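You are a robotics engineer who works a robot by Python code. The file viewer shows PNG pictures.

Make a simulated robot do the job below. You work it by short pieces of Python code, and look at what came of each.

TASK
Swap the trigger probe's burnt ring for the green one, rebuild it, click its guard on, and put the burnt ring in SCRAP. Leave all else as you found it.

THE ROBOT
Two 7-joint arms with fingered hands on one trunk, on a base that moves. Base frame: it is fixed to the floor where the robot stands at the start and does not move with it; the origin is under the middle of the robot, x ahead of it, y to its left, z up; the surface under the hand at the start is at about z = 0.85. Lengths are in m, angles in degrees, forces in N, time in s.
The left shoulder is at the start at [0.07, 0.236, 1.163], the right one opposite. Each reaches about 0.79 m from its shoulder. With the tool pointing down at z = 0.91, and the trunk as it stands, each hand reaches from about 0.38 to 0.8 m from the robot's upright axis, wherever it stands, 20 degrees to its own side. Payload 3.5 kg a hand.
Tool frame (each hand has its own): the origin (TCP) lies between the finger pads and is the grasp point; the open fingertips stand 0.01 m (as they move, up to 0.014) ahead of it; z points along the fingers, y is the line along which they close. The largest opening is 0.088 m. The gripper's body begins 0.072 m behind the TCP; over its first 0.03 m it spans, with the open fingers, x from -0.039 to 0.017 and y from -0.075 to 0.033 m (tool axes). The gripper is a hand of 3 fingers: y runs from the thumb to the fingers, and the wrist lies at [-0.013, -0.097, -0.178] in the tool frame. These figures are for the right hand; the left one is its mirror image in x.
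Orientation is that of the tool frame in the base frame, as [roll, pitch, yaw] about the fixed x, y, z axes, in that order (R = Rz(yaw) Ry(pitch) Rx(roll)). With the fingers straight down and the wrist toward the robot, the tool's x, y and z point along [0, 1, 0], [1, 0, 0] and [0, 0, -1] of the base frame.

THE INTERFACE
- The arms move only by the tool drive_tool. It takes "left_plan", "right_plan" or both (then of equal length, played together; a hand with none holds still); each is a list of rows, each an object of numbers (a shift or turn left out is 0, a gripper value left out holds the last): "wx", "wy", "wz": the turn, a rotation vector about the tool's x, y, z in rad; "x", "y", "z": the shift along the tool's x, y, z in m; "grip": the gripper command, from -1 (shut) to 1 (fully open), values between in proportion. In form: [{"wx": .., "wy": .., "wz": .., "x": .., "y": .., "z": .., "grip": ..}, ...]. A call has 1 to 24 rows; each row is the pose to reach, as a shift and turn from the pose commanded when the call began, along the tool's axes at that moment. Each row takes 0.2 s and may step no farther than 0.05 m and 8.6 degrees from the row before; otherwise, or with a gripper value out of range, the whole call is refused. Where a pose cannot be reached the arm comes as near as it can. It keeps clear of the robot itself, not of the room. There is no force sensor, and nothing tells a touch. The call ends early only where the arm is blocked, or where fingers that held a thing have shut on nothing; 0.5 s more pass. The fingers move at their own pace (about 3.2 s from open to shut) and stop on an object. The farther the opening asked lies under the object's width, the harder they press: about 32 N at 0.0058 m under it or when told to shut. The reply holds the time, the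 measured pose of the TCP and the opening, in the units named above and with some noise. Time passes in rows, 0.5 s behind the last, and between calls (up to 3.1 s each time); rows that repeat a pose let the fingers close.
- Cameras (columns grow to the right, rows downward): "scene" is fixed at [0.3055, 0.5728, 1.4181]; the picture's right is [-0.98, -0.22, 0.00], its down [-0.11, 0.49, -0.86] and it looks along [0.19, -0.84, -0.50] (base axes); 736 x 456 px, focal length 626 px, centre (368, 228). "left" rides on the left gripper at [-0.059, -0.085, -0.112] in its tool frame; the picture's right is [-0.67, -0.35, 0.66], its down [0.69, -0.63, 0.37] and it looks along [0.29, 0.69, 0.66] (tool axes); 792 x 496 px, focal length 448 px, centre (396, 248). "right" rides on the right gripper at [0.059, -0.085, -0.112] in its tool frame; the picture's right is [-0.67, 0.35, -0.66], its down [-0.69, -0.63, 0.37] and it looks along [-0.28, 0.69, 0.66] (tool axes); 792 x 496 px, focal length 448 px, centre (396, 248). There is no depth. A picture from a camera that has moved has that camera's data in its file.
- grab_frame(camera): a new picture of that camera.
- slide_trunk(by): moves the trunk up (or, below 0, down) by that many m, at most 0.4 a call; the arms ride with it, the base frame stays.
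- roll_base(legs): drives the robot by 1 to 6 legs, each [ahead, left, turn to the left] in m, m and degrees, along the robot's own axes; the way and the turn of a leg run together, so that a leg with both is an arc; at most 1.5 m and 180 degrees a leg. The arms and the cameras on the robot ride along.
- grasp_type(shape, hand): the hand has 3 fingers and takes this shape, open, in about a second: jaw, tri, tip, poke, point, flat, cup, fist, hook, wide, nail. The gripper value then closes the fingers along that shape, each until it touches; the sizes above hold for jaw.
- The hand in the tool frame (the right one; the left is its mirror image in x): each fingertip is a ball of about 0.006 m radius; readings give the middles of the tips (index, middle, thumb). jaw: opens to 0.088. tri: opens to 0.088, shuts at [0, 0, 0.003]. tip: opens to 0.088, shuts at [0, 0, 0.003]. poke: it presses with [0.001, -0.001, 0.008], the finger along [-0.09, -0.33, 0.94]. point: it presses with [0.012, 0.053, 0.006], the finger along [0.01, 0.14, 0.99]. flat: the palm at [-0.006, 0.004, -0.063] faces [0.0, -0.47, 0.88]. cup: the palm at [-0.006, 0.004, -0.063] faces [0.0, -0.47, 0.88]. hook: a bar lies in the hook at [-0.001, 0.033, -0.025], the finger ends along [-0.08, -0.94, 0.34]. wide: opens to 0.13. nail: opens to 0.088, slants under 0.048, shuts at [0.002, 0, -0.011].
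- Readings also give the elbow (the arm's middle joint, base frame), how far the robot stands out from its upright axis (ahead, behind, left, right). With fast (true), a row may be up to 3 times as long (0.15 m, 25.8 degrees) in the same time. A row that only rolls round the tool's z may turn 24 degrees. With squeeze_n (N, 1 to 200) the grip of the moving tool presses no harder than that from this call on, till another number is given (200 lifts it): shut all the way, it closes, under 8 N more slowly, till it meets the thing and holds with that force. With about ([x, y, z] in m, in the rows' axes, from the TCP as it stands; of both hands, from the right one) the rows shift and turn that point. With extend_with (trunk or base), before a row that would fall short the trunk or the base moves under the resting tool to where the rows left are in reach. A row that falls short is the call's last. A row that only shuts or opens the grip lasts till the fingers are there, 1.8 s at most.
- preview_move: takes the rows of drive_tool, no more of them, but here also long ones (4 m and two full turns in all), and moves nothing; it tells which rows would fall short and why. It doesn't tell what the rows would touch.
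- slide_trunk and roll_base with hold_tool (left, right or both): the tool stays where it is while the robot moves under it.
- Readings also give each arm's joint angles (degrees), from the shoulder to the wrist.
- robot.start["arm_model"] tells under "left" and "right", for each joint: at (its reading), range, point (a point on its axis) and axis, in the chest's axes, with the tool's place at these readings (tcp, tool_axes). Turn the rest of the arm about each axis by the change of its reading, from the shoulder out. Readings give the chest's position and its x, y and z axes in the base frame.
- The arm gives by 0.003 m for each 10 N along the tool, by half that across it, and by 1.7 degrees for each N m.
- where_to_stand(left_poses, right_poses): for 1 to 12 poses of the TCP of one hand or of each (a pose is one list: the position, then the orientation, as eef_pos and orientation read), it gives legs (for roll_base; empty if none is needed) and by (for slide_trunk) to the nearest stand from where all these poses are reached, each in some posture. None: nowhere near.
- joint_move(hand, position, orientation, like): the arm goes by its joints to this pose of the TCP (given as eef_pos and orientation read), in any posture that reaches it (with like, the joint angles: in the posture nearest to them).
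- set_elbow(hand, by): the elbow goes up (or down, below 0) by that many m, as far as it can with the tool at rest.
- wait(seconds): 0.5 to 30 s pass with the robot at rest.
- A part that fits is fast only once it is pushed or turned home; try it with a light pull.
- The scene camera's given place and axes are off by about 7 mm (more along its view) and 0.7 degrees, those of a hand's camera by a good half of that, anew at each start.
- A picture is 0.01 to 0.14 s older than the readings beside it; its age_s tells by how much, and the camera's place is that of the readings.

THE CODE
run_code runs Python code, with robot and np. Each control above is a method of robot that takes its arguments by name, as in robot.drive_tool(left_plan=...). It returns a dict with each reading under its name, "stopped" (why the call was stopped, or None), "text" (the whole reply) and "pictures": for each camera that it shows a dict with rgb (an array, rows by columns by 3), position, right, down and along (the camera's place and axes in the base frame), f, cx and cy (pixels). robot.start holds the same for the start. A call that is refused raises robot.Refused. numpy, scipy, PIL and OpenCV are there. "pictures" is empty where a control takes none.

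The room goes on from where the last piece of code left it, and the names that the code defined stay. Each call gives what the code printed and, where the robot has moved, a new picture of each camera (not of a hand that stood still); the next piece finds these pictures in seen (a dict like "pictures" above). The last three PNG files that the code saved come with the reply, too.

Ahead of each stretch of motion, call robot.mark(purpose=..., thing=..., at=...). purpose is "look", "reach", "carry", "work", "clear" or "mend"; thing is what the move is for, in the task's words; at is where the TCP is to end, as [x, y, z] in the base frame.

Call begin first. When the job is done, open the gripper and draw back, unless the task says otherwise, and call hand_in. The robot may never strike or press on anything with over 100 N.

Request:
begin()

```text
The code runs in /workdir/runs/start0.
clock: 0.0
left_eef_pos: [0.4377, 0.1626, 1.0509]
left_orientation: [-180.0, 0.0, 90.0]
left_gripper_width: 0.0877
left_shape: jaw
left_fingertips: [[-0.0049, 0.0485, 0.0021], [0.0091, 0.0497, 0.0028], [-0.0005, -0.0495, 0.0015]]
left_joint angles: [76.0, 66.2, -46.7, 134.3, 103.7, -118.9, 119.2]
left_elbow: [0.2872, 0.4489, 1.1691]
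right_eef_pos: [0.4343, -0.2386, 1.0955]
right_orientation: [180.0, 0.0, 90.0]
right_gripper_width: 0.0871
right_shape: jaw
right_fingertips: [[0.0055, 0.0491, 0.0023], [-0.0091, 0.0492, 0.0029], [0.0003, -0.0499, 0.001]]
right_joint angles: [60.9, 73.3, -20.6, 132.2, 114.8, -124.6, 106.2]
right_elbow: [0.2355, -0.4904, 1.1493]
trunk travel left (down, up): [-0.232, 0.223]
robot x, y, heading: [-0.0012, 0.0023, 0.4]
stands out: [0.501, 0.23, 0.518, 0.56]
chest position: [0.013, -0.0005, 1.1556]
chest axes: [[0.9909, 0.0, -0.1345], [0.0, 1.0, 0.0003], [0.1345, -0.0003, 0.9909]]
at 0 s; pictures: scene, right, left
```

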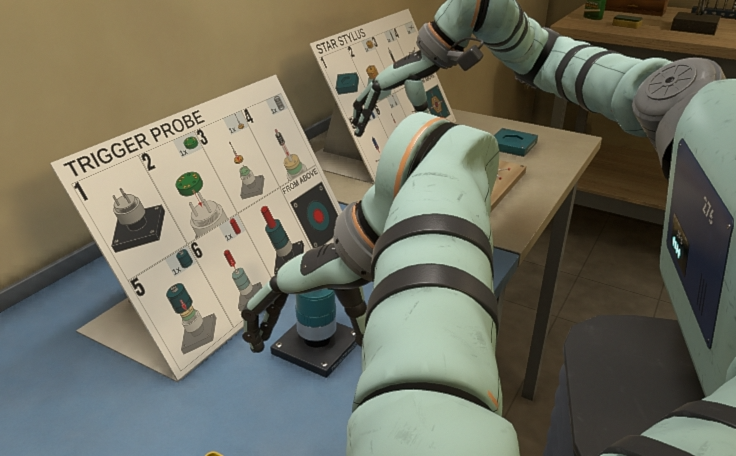

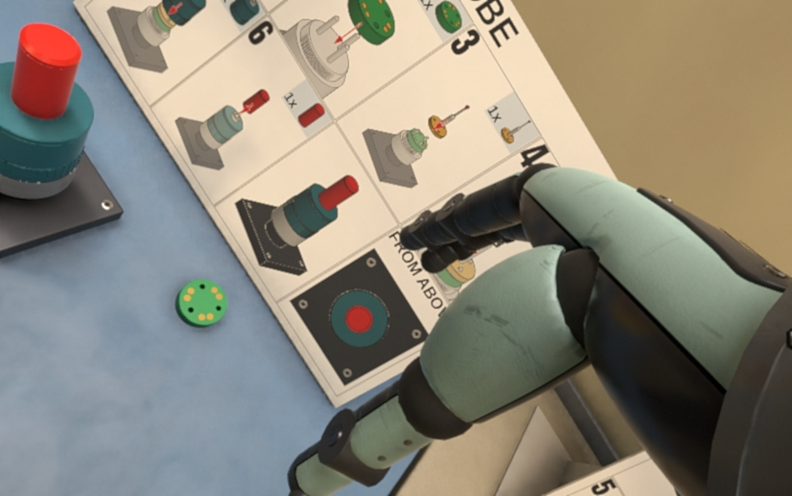

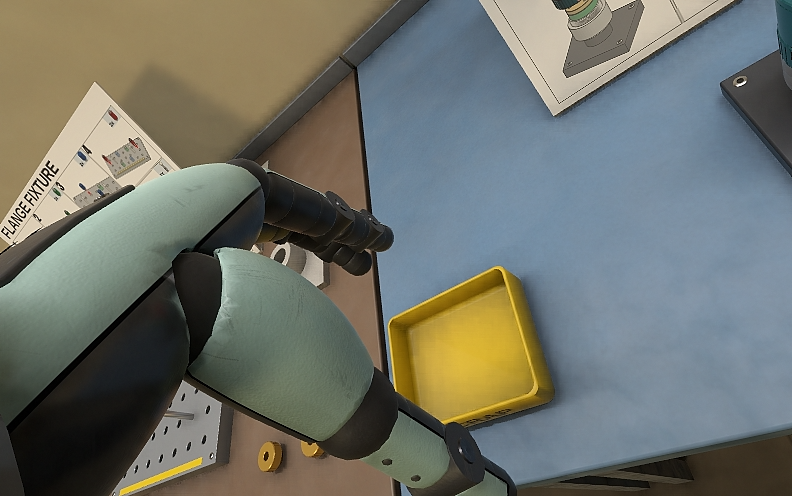

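```python
from PIL import Image
import os
print(os.getcwd())
P=robot.start["pictures"]
for k,v in P.items():
    print(k,{a:(np.round(b,4).tolist() if a!='rgb' else b.shape) for a,b in v.items()})
def crop(pic,box,s,name):
    im=Image.fromarray(pic['rgb'] if isinstance(pic,dict) else pic).crop(box); im=im.resize((int(im.width*s),int(im.height*s)),Image.LANCZOS); im.save(name)
crop(P['scene'],(40,60,380,400),4,'a.png')
crop(P['right'],(0,0,560,420),2.6,'b.png')
print(robot.start['text'])
print(robot.start['arm_model'])
```

```text
/workdir/runs/start0
scene {'position': [0.3055, 0.5728, 1.4181], 'right': [-0.9762, -0.217, 0.0], 'down': [-0.1089, 0.4901, -0.8648], 'along': [0.1877, -0.8442, -0.5021], 'f': 626.4, 'cx': 368.0, 'cy': 228.0, 'age_s': 0.031, 'rgb': (456, 736, 3)}
right {'position': [0.3479, -0.1791, 1.2071], 'right': [0.3487, -0.6707, 0.6547], 'down': [-0.631, -0.6845, -0.3651], 'along': [0.6931, -0.2857, -0.6619], 'f': 448.5, 'cx': 396.0, 'cy': 248.0, 'age_s': 0.028, 'rgb': (496, 792, 3)}
left {'position': [0.3521, 0.1022, 1.1615], 'right': [-0.3469, -0.6718, -0.6545], 'down': [-0.6296, 0.684, -0.3684], 'along': [0.6951, 0.2843, -0.6603], 'f': 448.5, 'cx': 396.0, 'cy': 248.0, 'age_s': 0.046, 'rgb': (496, 792, 3)}
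clock: 0.0
left_eef_pos: [0.4377, 0.1626, 1.0509]
left_orientation: [-180.0, 0.0, 90.0]
left_gripper_width: 0.0877
left_shape: jaw
left_fingertips: [[-0.0049, 0.0485, 0.0021], [0.0091, 0.0497, 0.0028], [-0.0005, -0.0495, 0.0015]]
left_joint angles: [76.0, 66.2, -46.7, 134.3, 103.7, -118.9, 119.2]
left_elbow: [0.2872, 0.4489, 1.1691]
right_eef_pos: [0.4343, -0.2386, 1.0955]
right_orientation: [180.0, 0.0, 90.0]
right_gripper_width: 0.0871
right_shape: jaw
right_fingertips: [[0.0055, 0.0491, 0.0023], [-0.0091, 0.0492, 0.0029], [0.0003, -0.0499, 0.001]]
right_joint angles: [60.9, 73.3, -20.6, 132.2, 114.8, -124.6, 106.2]
right_elbow: [0.2355, -0.4904, 1.1493]
trunk travel left (down, up): [-0.232, 0.223]
robot x, y, heading: [-0.0012, 0.0023, 0.4]
stands out: [0.501, 0.23, 0.518, 0.56]
chest position: [0.013, -0.0005, 1.1556]
chest axes: [[0.9909, 0.0, -0.1345], [0.0, 1.0, 0.0003], [0.1345, -0.0003, 0.9909]]
{'left': {'at': [75.99, 66.25, -46.7, 134.29, 103.69, -118.85, 119.23], 'range': [[-66.0, 170.0], [-23.0, 147.0], [-147.0, 147.0], [2.0, 144.0], [-164.0, 164.0], [-164.0, 164.0], [-172.0, 172.0]], 'point': [[0.0366, 0.1733, 0.0008], [0.0558, 0.2362, 0.0153], [0.1133, 0.3057, 0.0219], [0.2674, 0.45, 0.048], [0.2998, 0.3643, 0.0765], [0.3107, 0.1747, 0.1181], [0.3495, 0.1747, 0.0791]], 'axis': [[0.0008, -0.9554, -0.2953], [0.2394, -0.2865, 0.9277], [-0.6356, -0.7685, -0.0733], [0.3291, -0.1838, -0.9262], [-0.0561, 0.9753, -0.2135], [-0.8886, 0.4227, -0.1783], [-0.7051, 0.0002, 0.7091]], 'slides': [False, False, False, False, False, False, False], 'tcp': [0.4309, 0.162, -0.0449], 'tool_axes': [[-0.0001, 1.0, -0.0004], [0.9907, 0.0002, 0.1364], [0.1364, -0.0004, -0.9907]]}, 'right': {'at': [60.87, 73.27, -20.64, 132.23, 114.85, -124.63, 106.2], 'range': [[-66.0, 170.0], [-23.0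, 147.0], [-147.0, 147.0], [2.0, 144.0], [-164.0, 164.0], [-164.0, 164.0], [-172.0, 172.0]], 'point': [[0.0365, -0.1727, 0.0009], [0.0539, -0.2371, 0.0107], [0.098, -0.3159, 0.0096], [0.2212, -0.4888, 0.0239], [0.2635, -0.42, 0.0757], [0.3019, -0.2501, 0.1621], [0.3407, -0.2502, 0.1231]], 'axis': [[-0.0009, -0.9553, 0.2958], [-0.4844, -0.2583, -0.8358], [0.4875, -0.873, -0.0127], [-0.5091, -0.296, 0.8082], [0.1976, 0.8738, 0.4444], [0.9423, 0.2415, 0.2318], [0.7052, -0.0003, -0.709]], 'slides': [False, False, False, False, False, False, False], 'tcp': [0.4221, -0.2375, -0.0008], 'tool_axes': [[0.0002, 1.0, -0.0002], [0.9906, -0.0002, 0.1365], [0.1365, -0.0002, -0.9906]]}}
at 0 s; pictures: a.png, b.png
```

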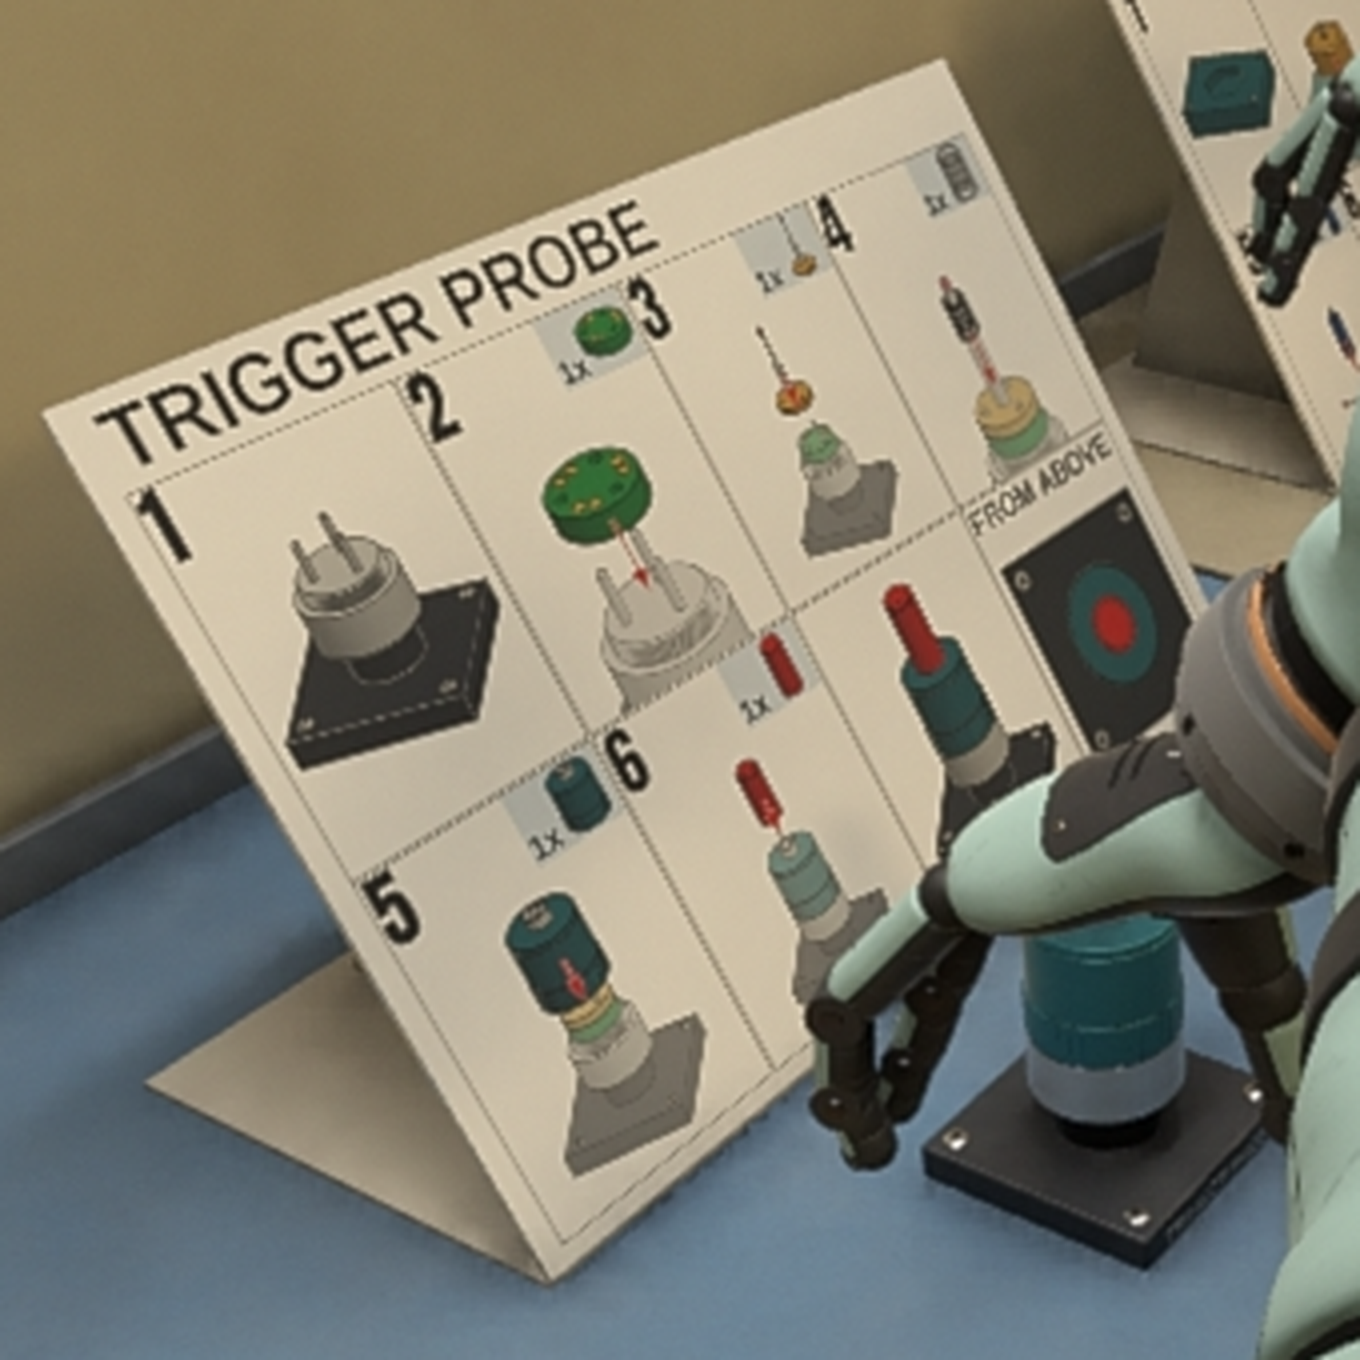

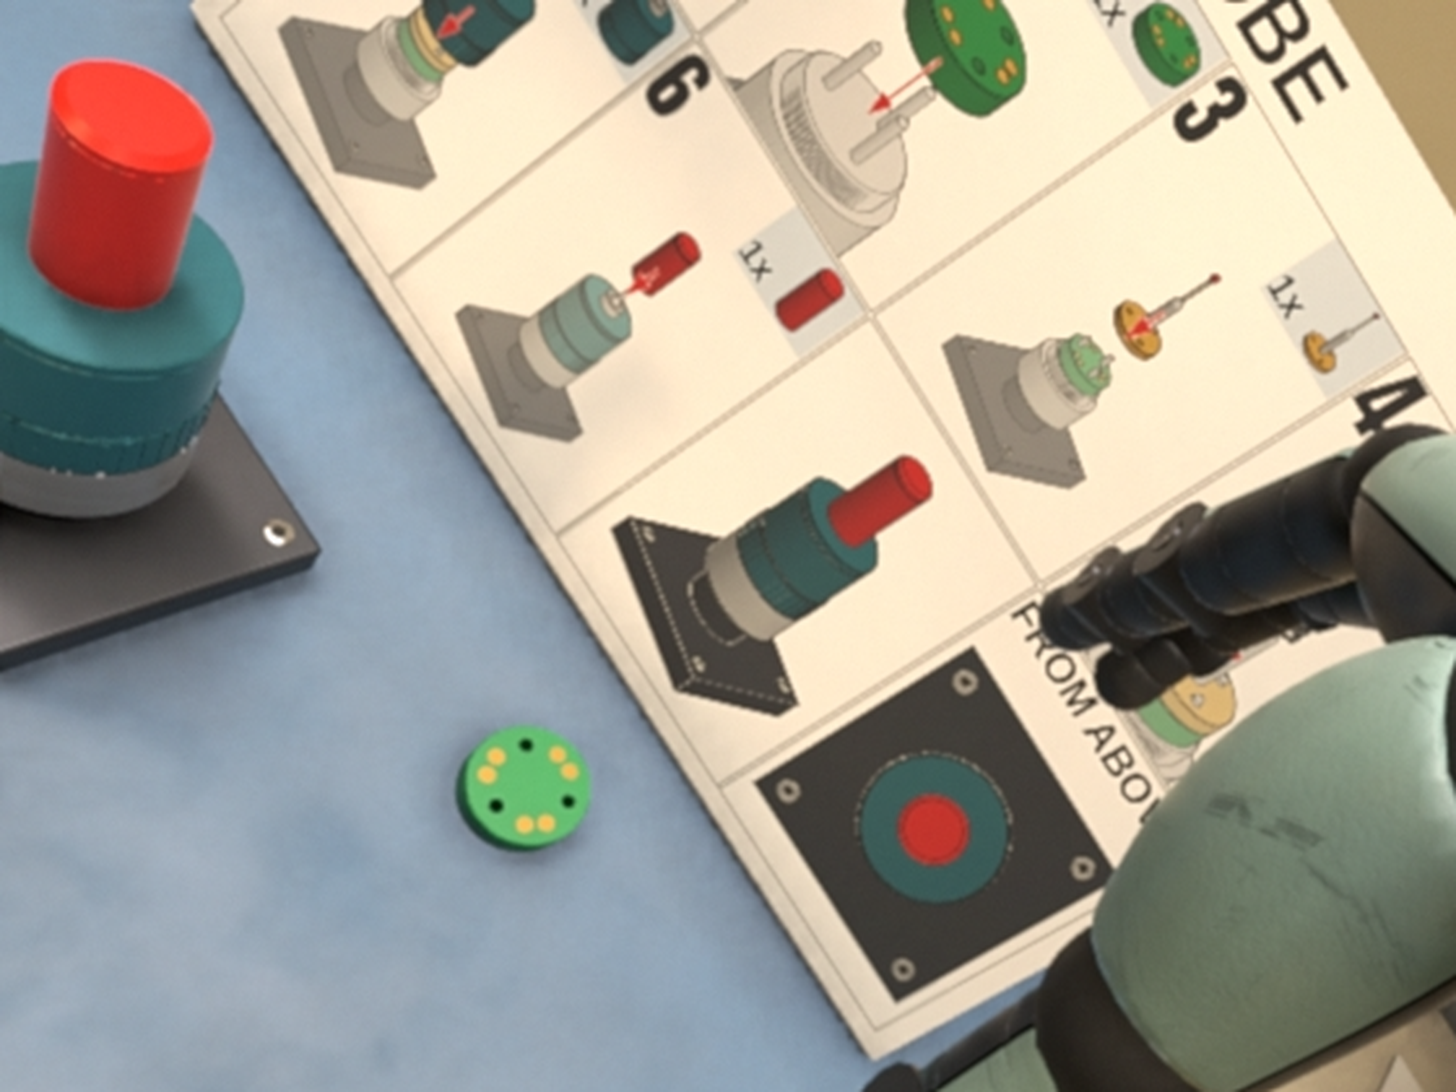

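```python
import cv2
def avg(cam,n=6):
    fs=[robot.grab_frame(camera=cam)['pictures'][cam] for _ in range(n)]
    p=dict(fs[-1]); p['rgb']=np.clip(np.mean([f['rgb'].astype(float) for f in fs],0)+.5,0,255).astype(np.uint8)
    for k in ['position','right','down','along']: p[k]=np.mean([np.array(f[k]) for f in fs],0)
    return p
def ray(p,u,v):
    d=np.array(p['along'])+np.array(p['right'])*(u-p['cx'])/p['f']+np.array(p['down'])*(v-p['cy'])/p['f']
    return np.array(p['position'],float),d/np.linalg.norm(d)
def onz(p,u,v,z):
    o,d=ray(p,u,v); return o+d*(z-o[2])/d[2]
def proj(p,X):
    d=np.array(X)-np.array(p['position']); w=d@np.array(p['along'])
    return np.stack([p['cx']+p['f']*(d@np.array(p['right']))/w,p['cy']+p['f']*(d@np.array(p['down']))/w],-1)
def tri(*obs):
    A=np.zeros((3,3));b=np.zeros(3);L=[]
    for p,u,v in obs:
        o,d=ray(p,u,v);M=np.eye(3)-np.outer(d,d);A+=M;b+=M@o;L.append((M,o))
    X=np.linalg.solve(A,b);return X,[float(np.linalg.norm(M@(X-o))) for M,o in L]
S0=avg('scene');R0=avg('right');L0=avg('left')
crop(S0,(90,130,250,360),6,'a.png')
crop(S0,(255,270,385,390),9,'b.png')
crop(R0,(0,0,250,350),4,'c.png')
```

```text
at 0 s; pictures: a.png, b.png, c.png
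```

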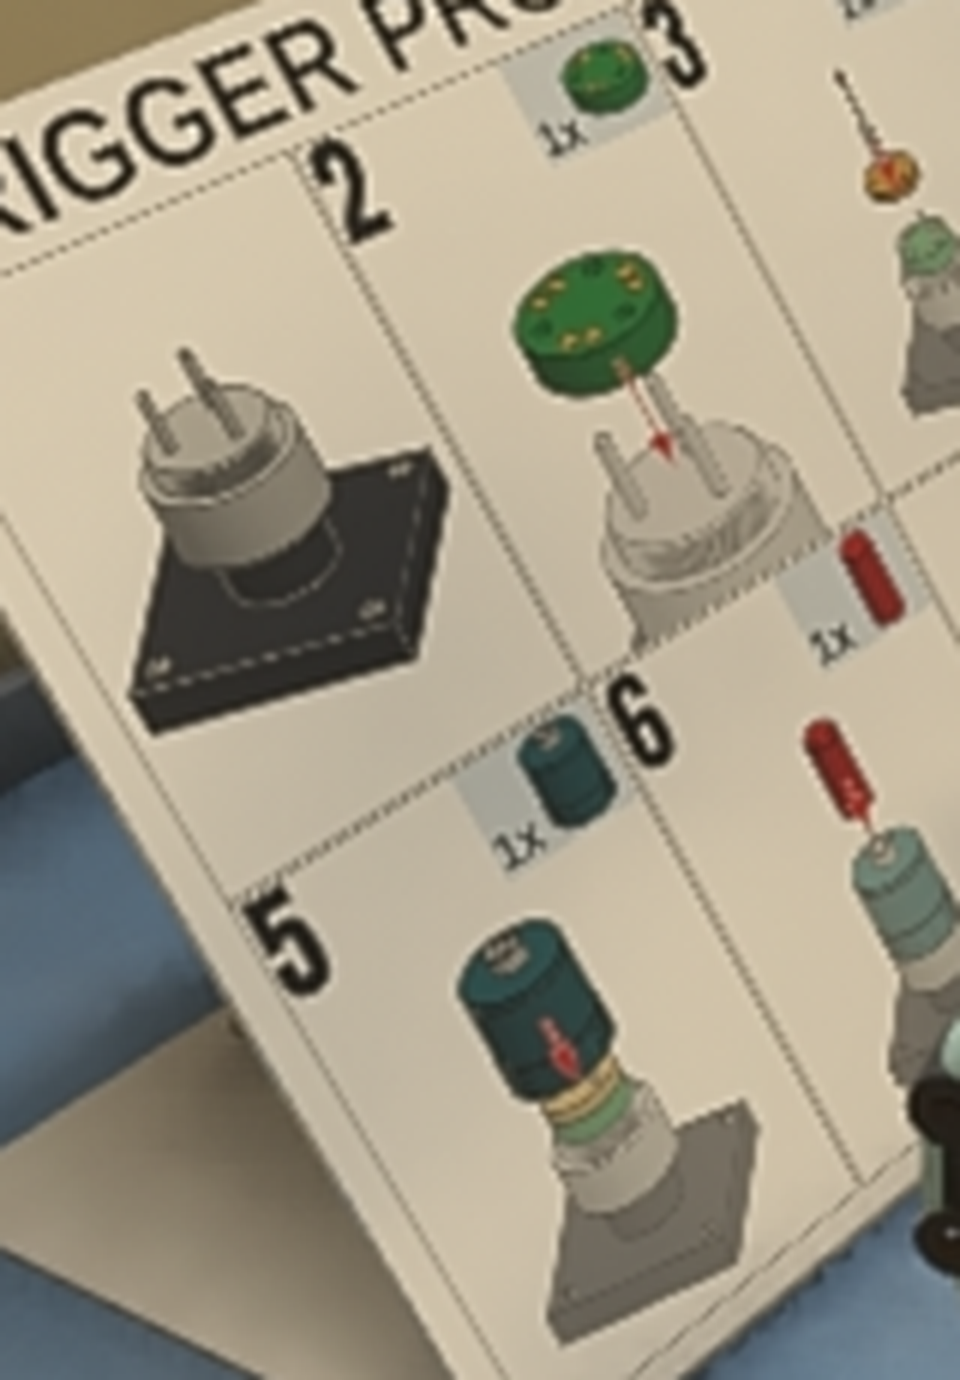

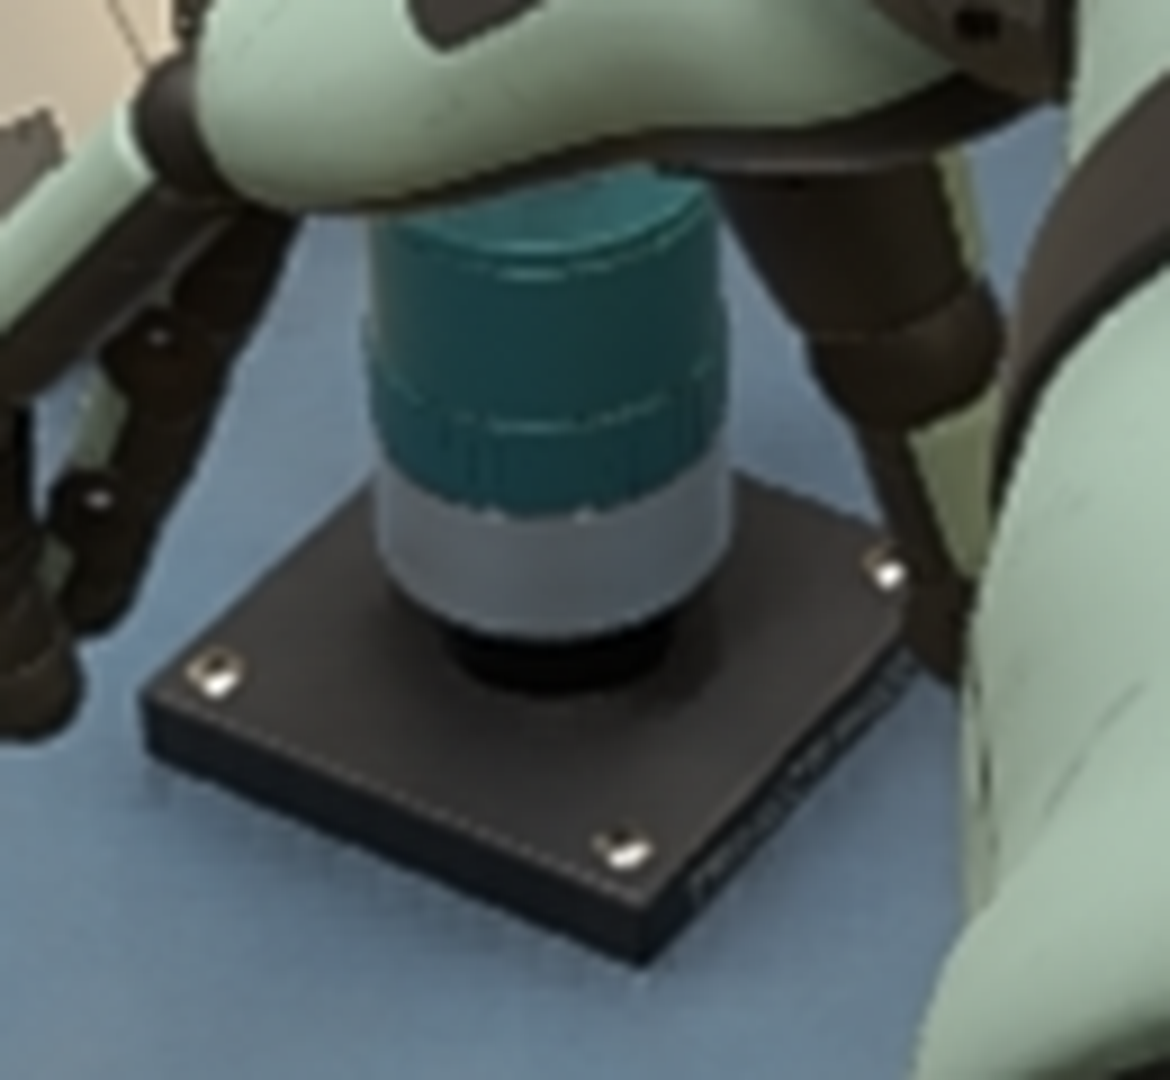

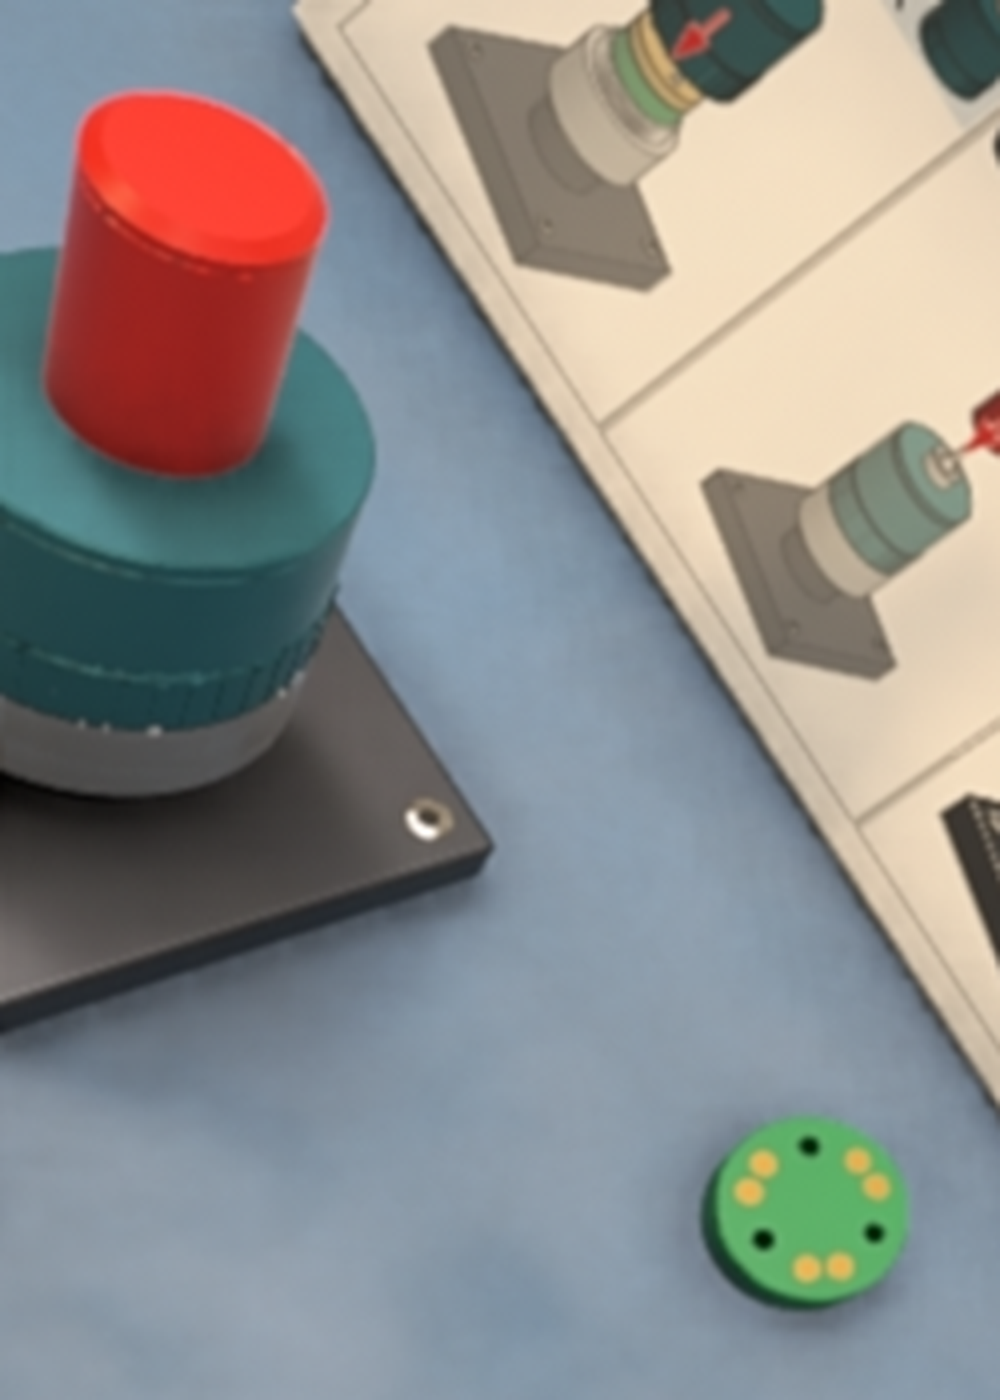

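```python
np.set_printoptions(precision=4,suppress=True,linewidth=150)
# screws
sA=(255+215/9,270+672/9); sB=(255+622/9,270+847/9); sC=(255+884/9,270+566/9)
print('scene screws',[onz(S0,*s,.862) for s in (sA,sB,sC)])
print('right screw',onz(R0,428/4,819/4,.862))
print('left screw',onz(L0,740,81,.862))
print('tri',tri((S0,*sA),(L0,740,81)))
print('card corner',tri((S0,40+548/4,60+1283/4),(L0,556,116),(R0,73,3)))
print('card other corner',onz(R0,336,406,.85))
print('green',onz(R0,811/4,1209/4,.86), np.linalg.norm(onz(R0,716/4,1209/4,.86)-onz(R0,908/4,1209/4,.86)))
for uv in [(500,266),(390,320),(540,392),(400,430),(554,400)]: print('bin',onz(L0,*uv,.88),onz(L0,*uv,.85))
for uv in [(520,487),(790,425),(357,70),(400,490),(425,0)]: print('edge',onz(L0,*uv,.85))
for uv in [(400,480),(425,445)]: print('edgeR',onz(R0,*uv,.85))
for uv in [(519,254),(497,290)]: print('edgeS',onz(S0,*uv,.85))
crop(L0,(480,0,792,200),4,'a.png')
crop(R0,(270,0,560,200),5,'b.png')
crop(S0,(220,85,330,205),10,'c.png')
```

```text
scene screws [array([ 0.5623, -0.0327,  0.862 ]), array([ 0.4928, -0.0095,  0.862 ]), array([ 0.471, -0.078,  0.862])]
right screw [ 0.5221 -0.1092  0.862 ]
left screw [ 0.5459 -0.0397  0.862 ]
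tri (array([ 0.5677, -0.0538,  0.8381]), [0.005456270752996569, 0.005456270752996411])
card corner (array([0.6649, 0.0429, 0.8411]), [0.010086614752722755, 0.0058108188960479725, 0.00784808065864075])
card other corner [ 0.5204 -0.3569  0.85  ]
green [ 0.5118 -0.207   0.86  ] 0.036829432127205186
bin [0.5528 0.1553 0.88  ] [0.5741 0.161  0.85  ]
bin [0.5892 0.2619 0.88  ] [0.6145 0.2789 0.85  ]
bin [0.4607 0.1843 0.88  ] [0.4723 0.193  0.85  ]
bin [0.5028 0.294  0.88  ] [0.5188 0.3145 0.85  ]
bin [0.4517 0.1796 0.88  ] [0.4624 0.1879 0.85  ]
edge [0.4313 0.2412 0.85  ]
edge [0.3841 0.0941 0.85  ]
edge [1.0165 0.1507 0.85  ]
edge [0.479  0.3354 0.85  ]
edge [0.9895 0.0164 0.85  ]
edgeR [ 0.5042 -0.452   0.85  ]
edgeR [ 0.5487 -0.4674  0.85  ]
edgeS [ 0.2504 -0.3524  0.85  ]
edgeS [ 0.2822 -0.2396  0.85  ]
at 0 s; pictures: a.png, b.png, c.png
```

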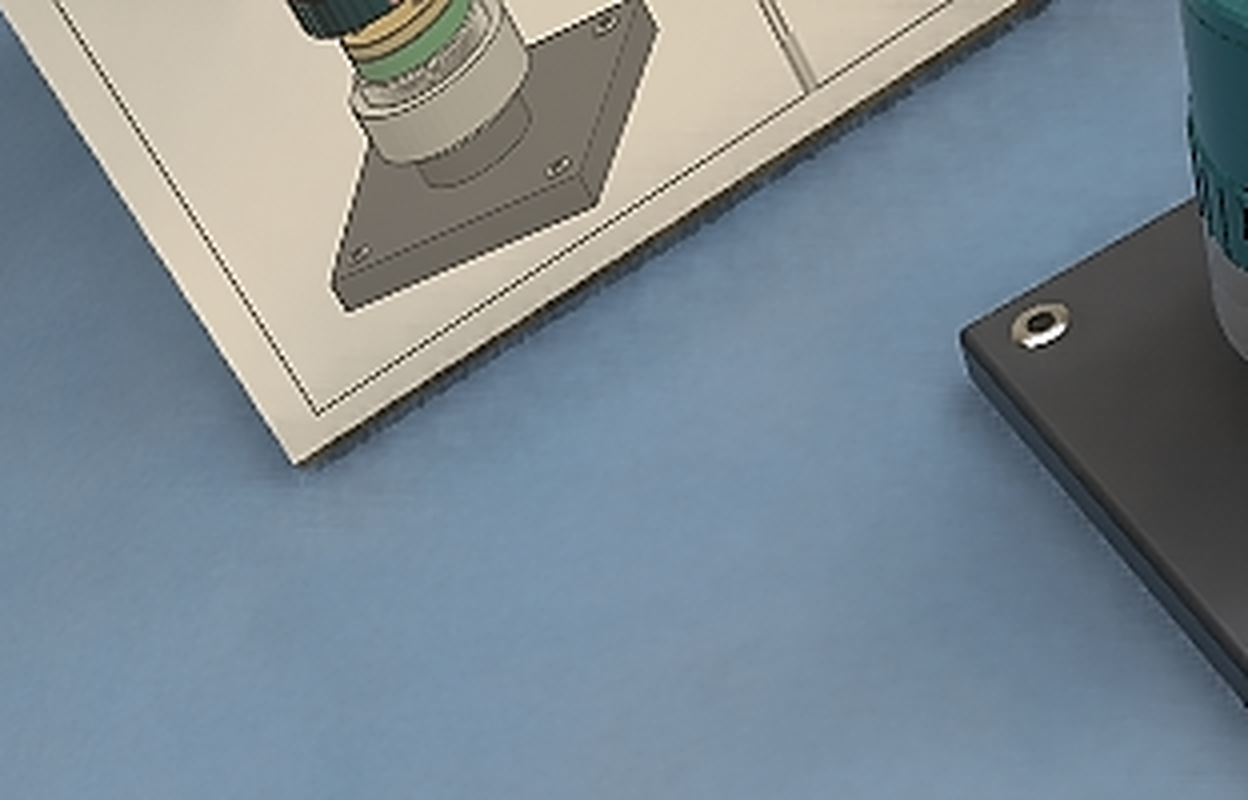

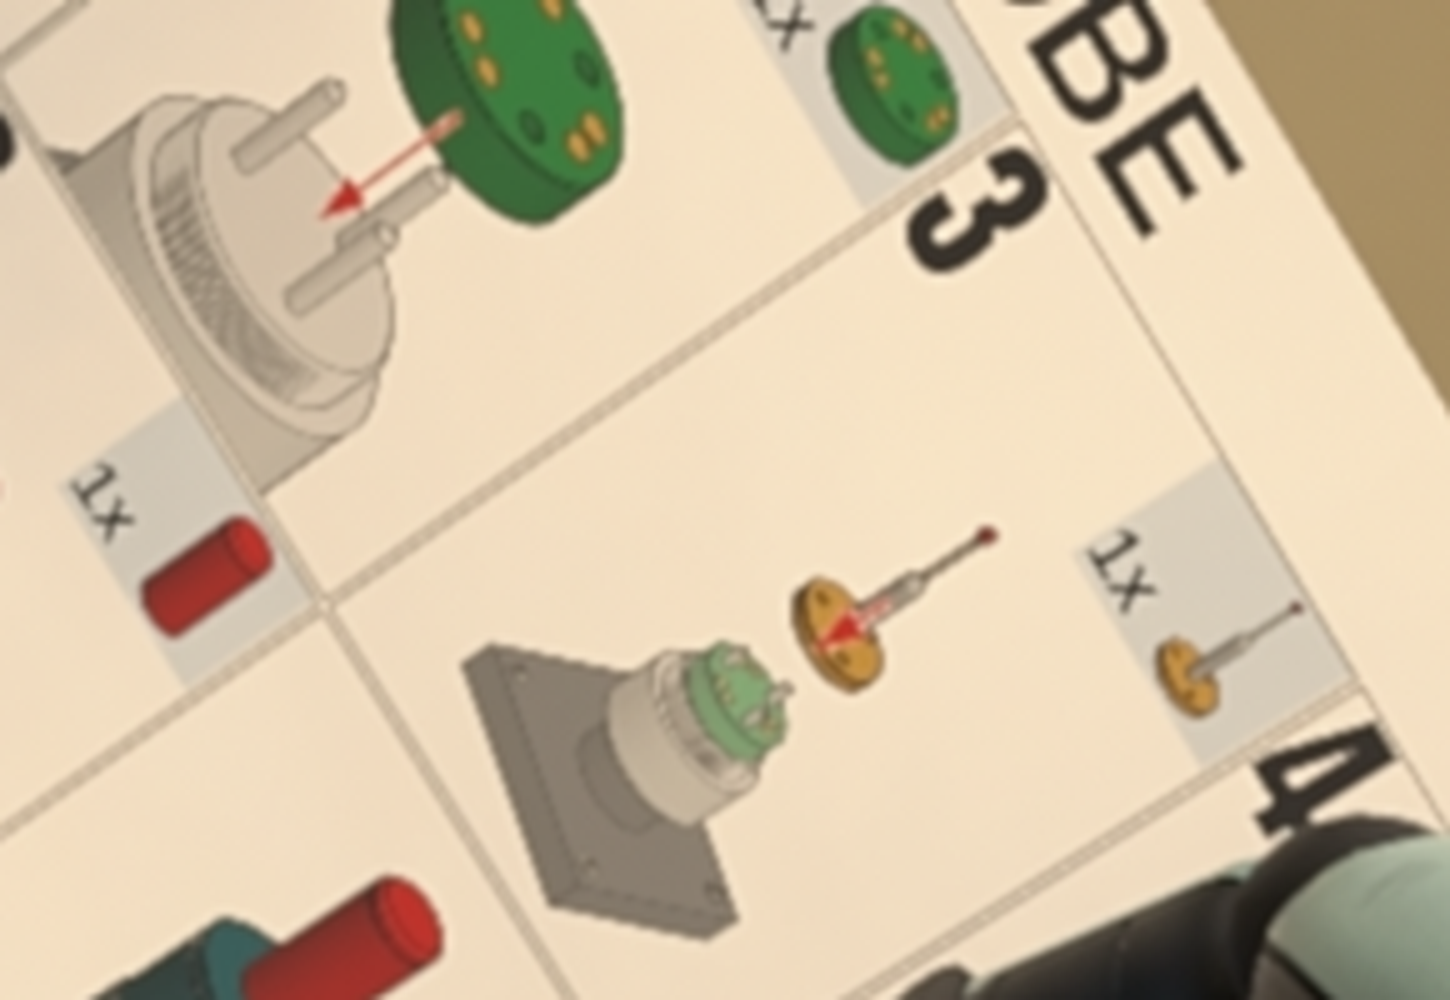

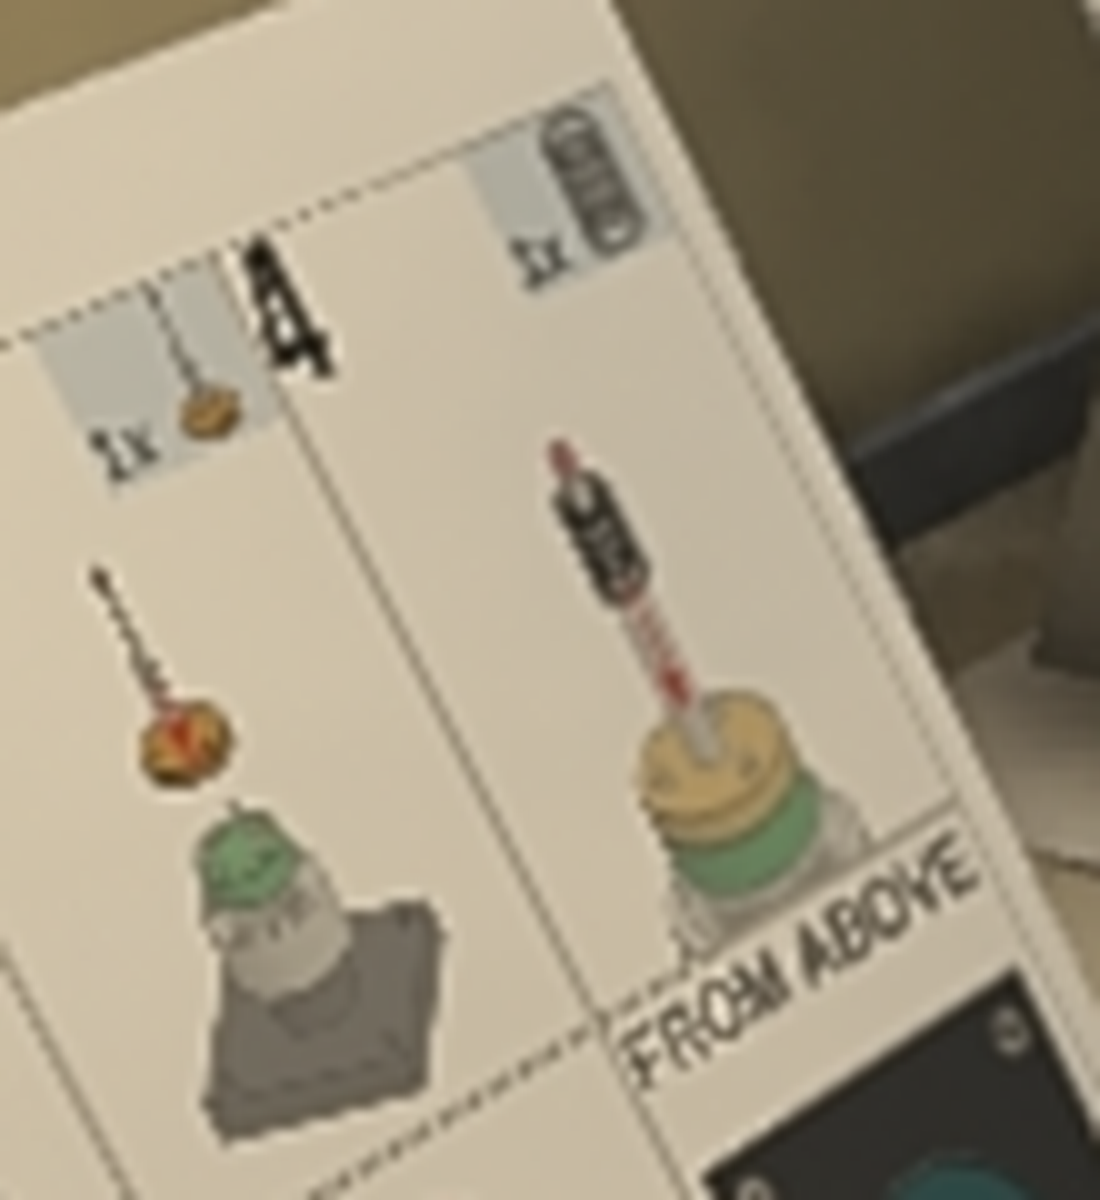

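```python
A=onz(R0,74,3,.852);B=onz(R0,336,406,.852);print(A,B,onz(L0,554,115,.852))
ex=(B-A)/np.linalg.norm(B-A)
# lean from the right edge of card in right picture
nrm=np.cross([0,0,1],ex)
o,d=ray(R0,590,366)
T1,_=tri((S0,202,138),(R0,465,42)); print(T1,_)
v=T1-A; v-=ex*(v@ex); ey=v/np.linalg.norm(v); print(ey,np.degrees(np.arcsin(ey[2])))
def rect(p,x0,x1,y0,y1,s,name,A=A):
    xs=np.arange(x0,x1,1/s);ys=np.arange(y1,y0,-1/s)
    X=A+xs[None,:,None]*ex+ys[:,None,None]*ey
    uv=proj(p,X).astype(np.float32)-.5
    im=cv2.remap(p['rgb'],uv[...,0],uv[...,1],cv2.INTER_CUBIC); Image.fromarray(im).save(name)
rect(R0,0,.44,0,.3,3600,'a.png')
rect(S0,-0.01,.46,0,.33,3300,'b.png')
ax=np.array([0.499,-0.062])
im=cv2.resize(R0['rgb'][:300,:200],None,fx=4,fy=4,interpolation=cv2.INTER_CUBIC)
for z in np.arange(.85,1.03,.01):
    u,v=proj(R0,[*ax,z])*4; cv2.circle(im,(int(u),int(v)),3,(255,255,0),-1); cv2.putText(im,'%.2f'%z,(int(u)+5,int(v)),0,.5,(255,255,255))
Image.fromarray(im).save('c.png')
```

```text
[0.6478 0.0379 0.852 ] [ 0.5194 -0.3559  0.852 ] [0.6529 0.0407 0.852 ]
[ 0.7249 -0.2072  1.0692] [0.00499020309699573, 0.004990203096995942]
[ 0.5386 -0.1756  0.824 ] 55.49165024376004
at 0 s; pictures: a.png, b.png, c.png
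```

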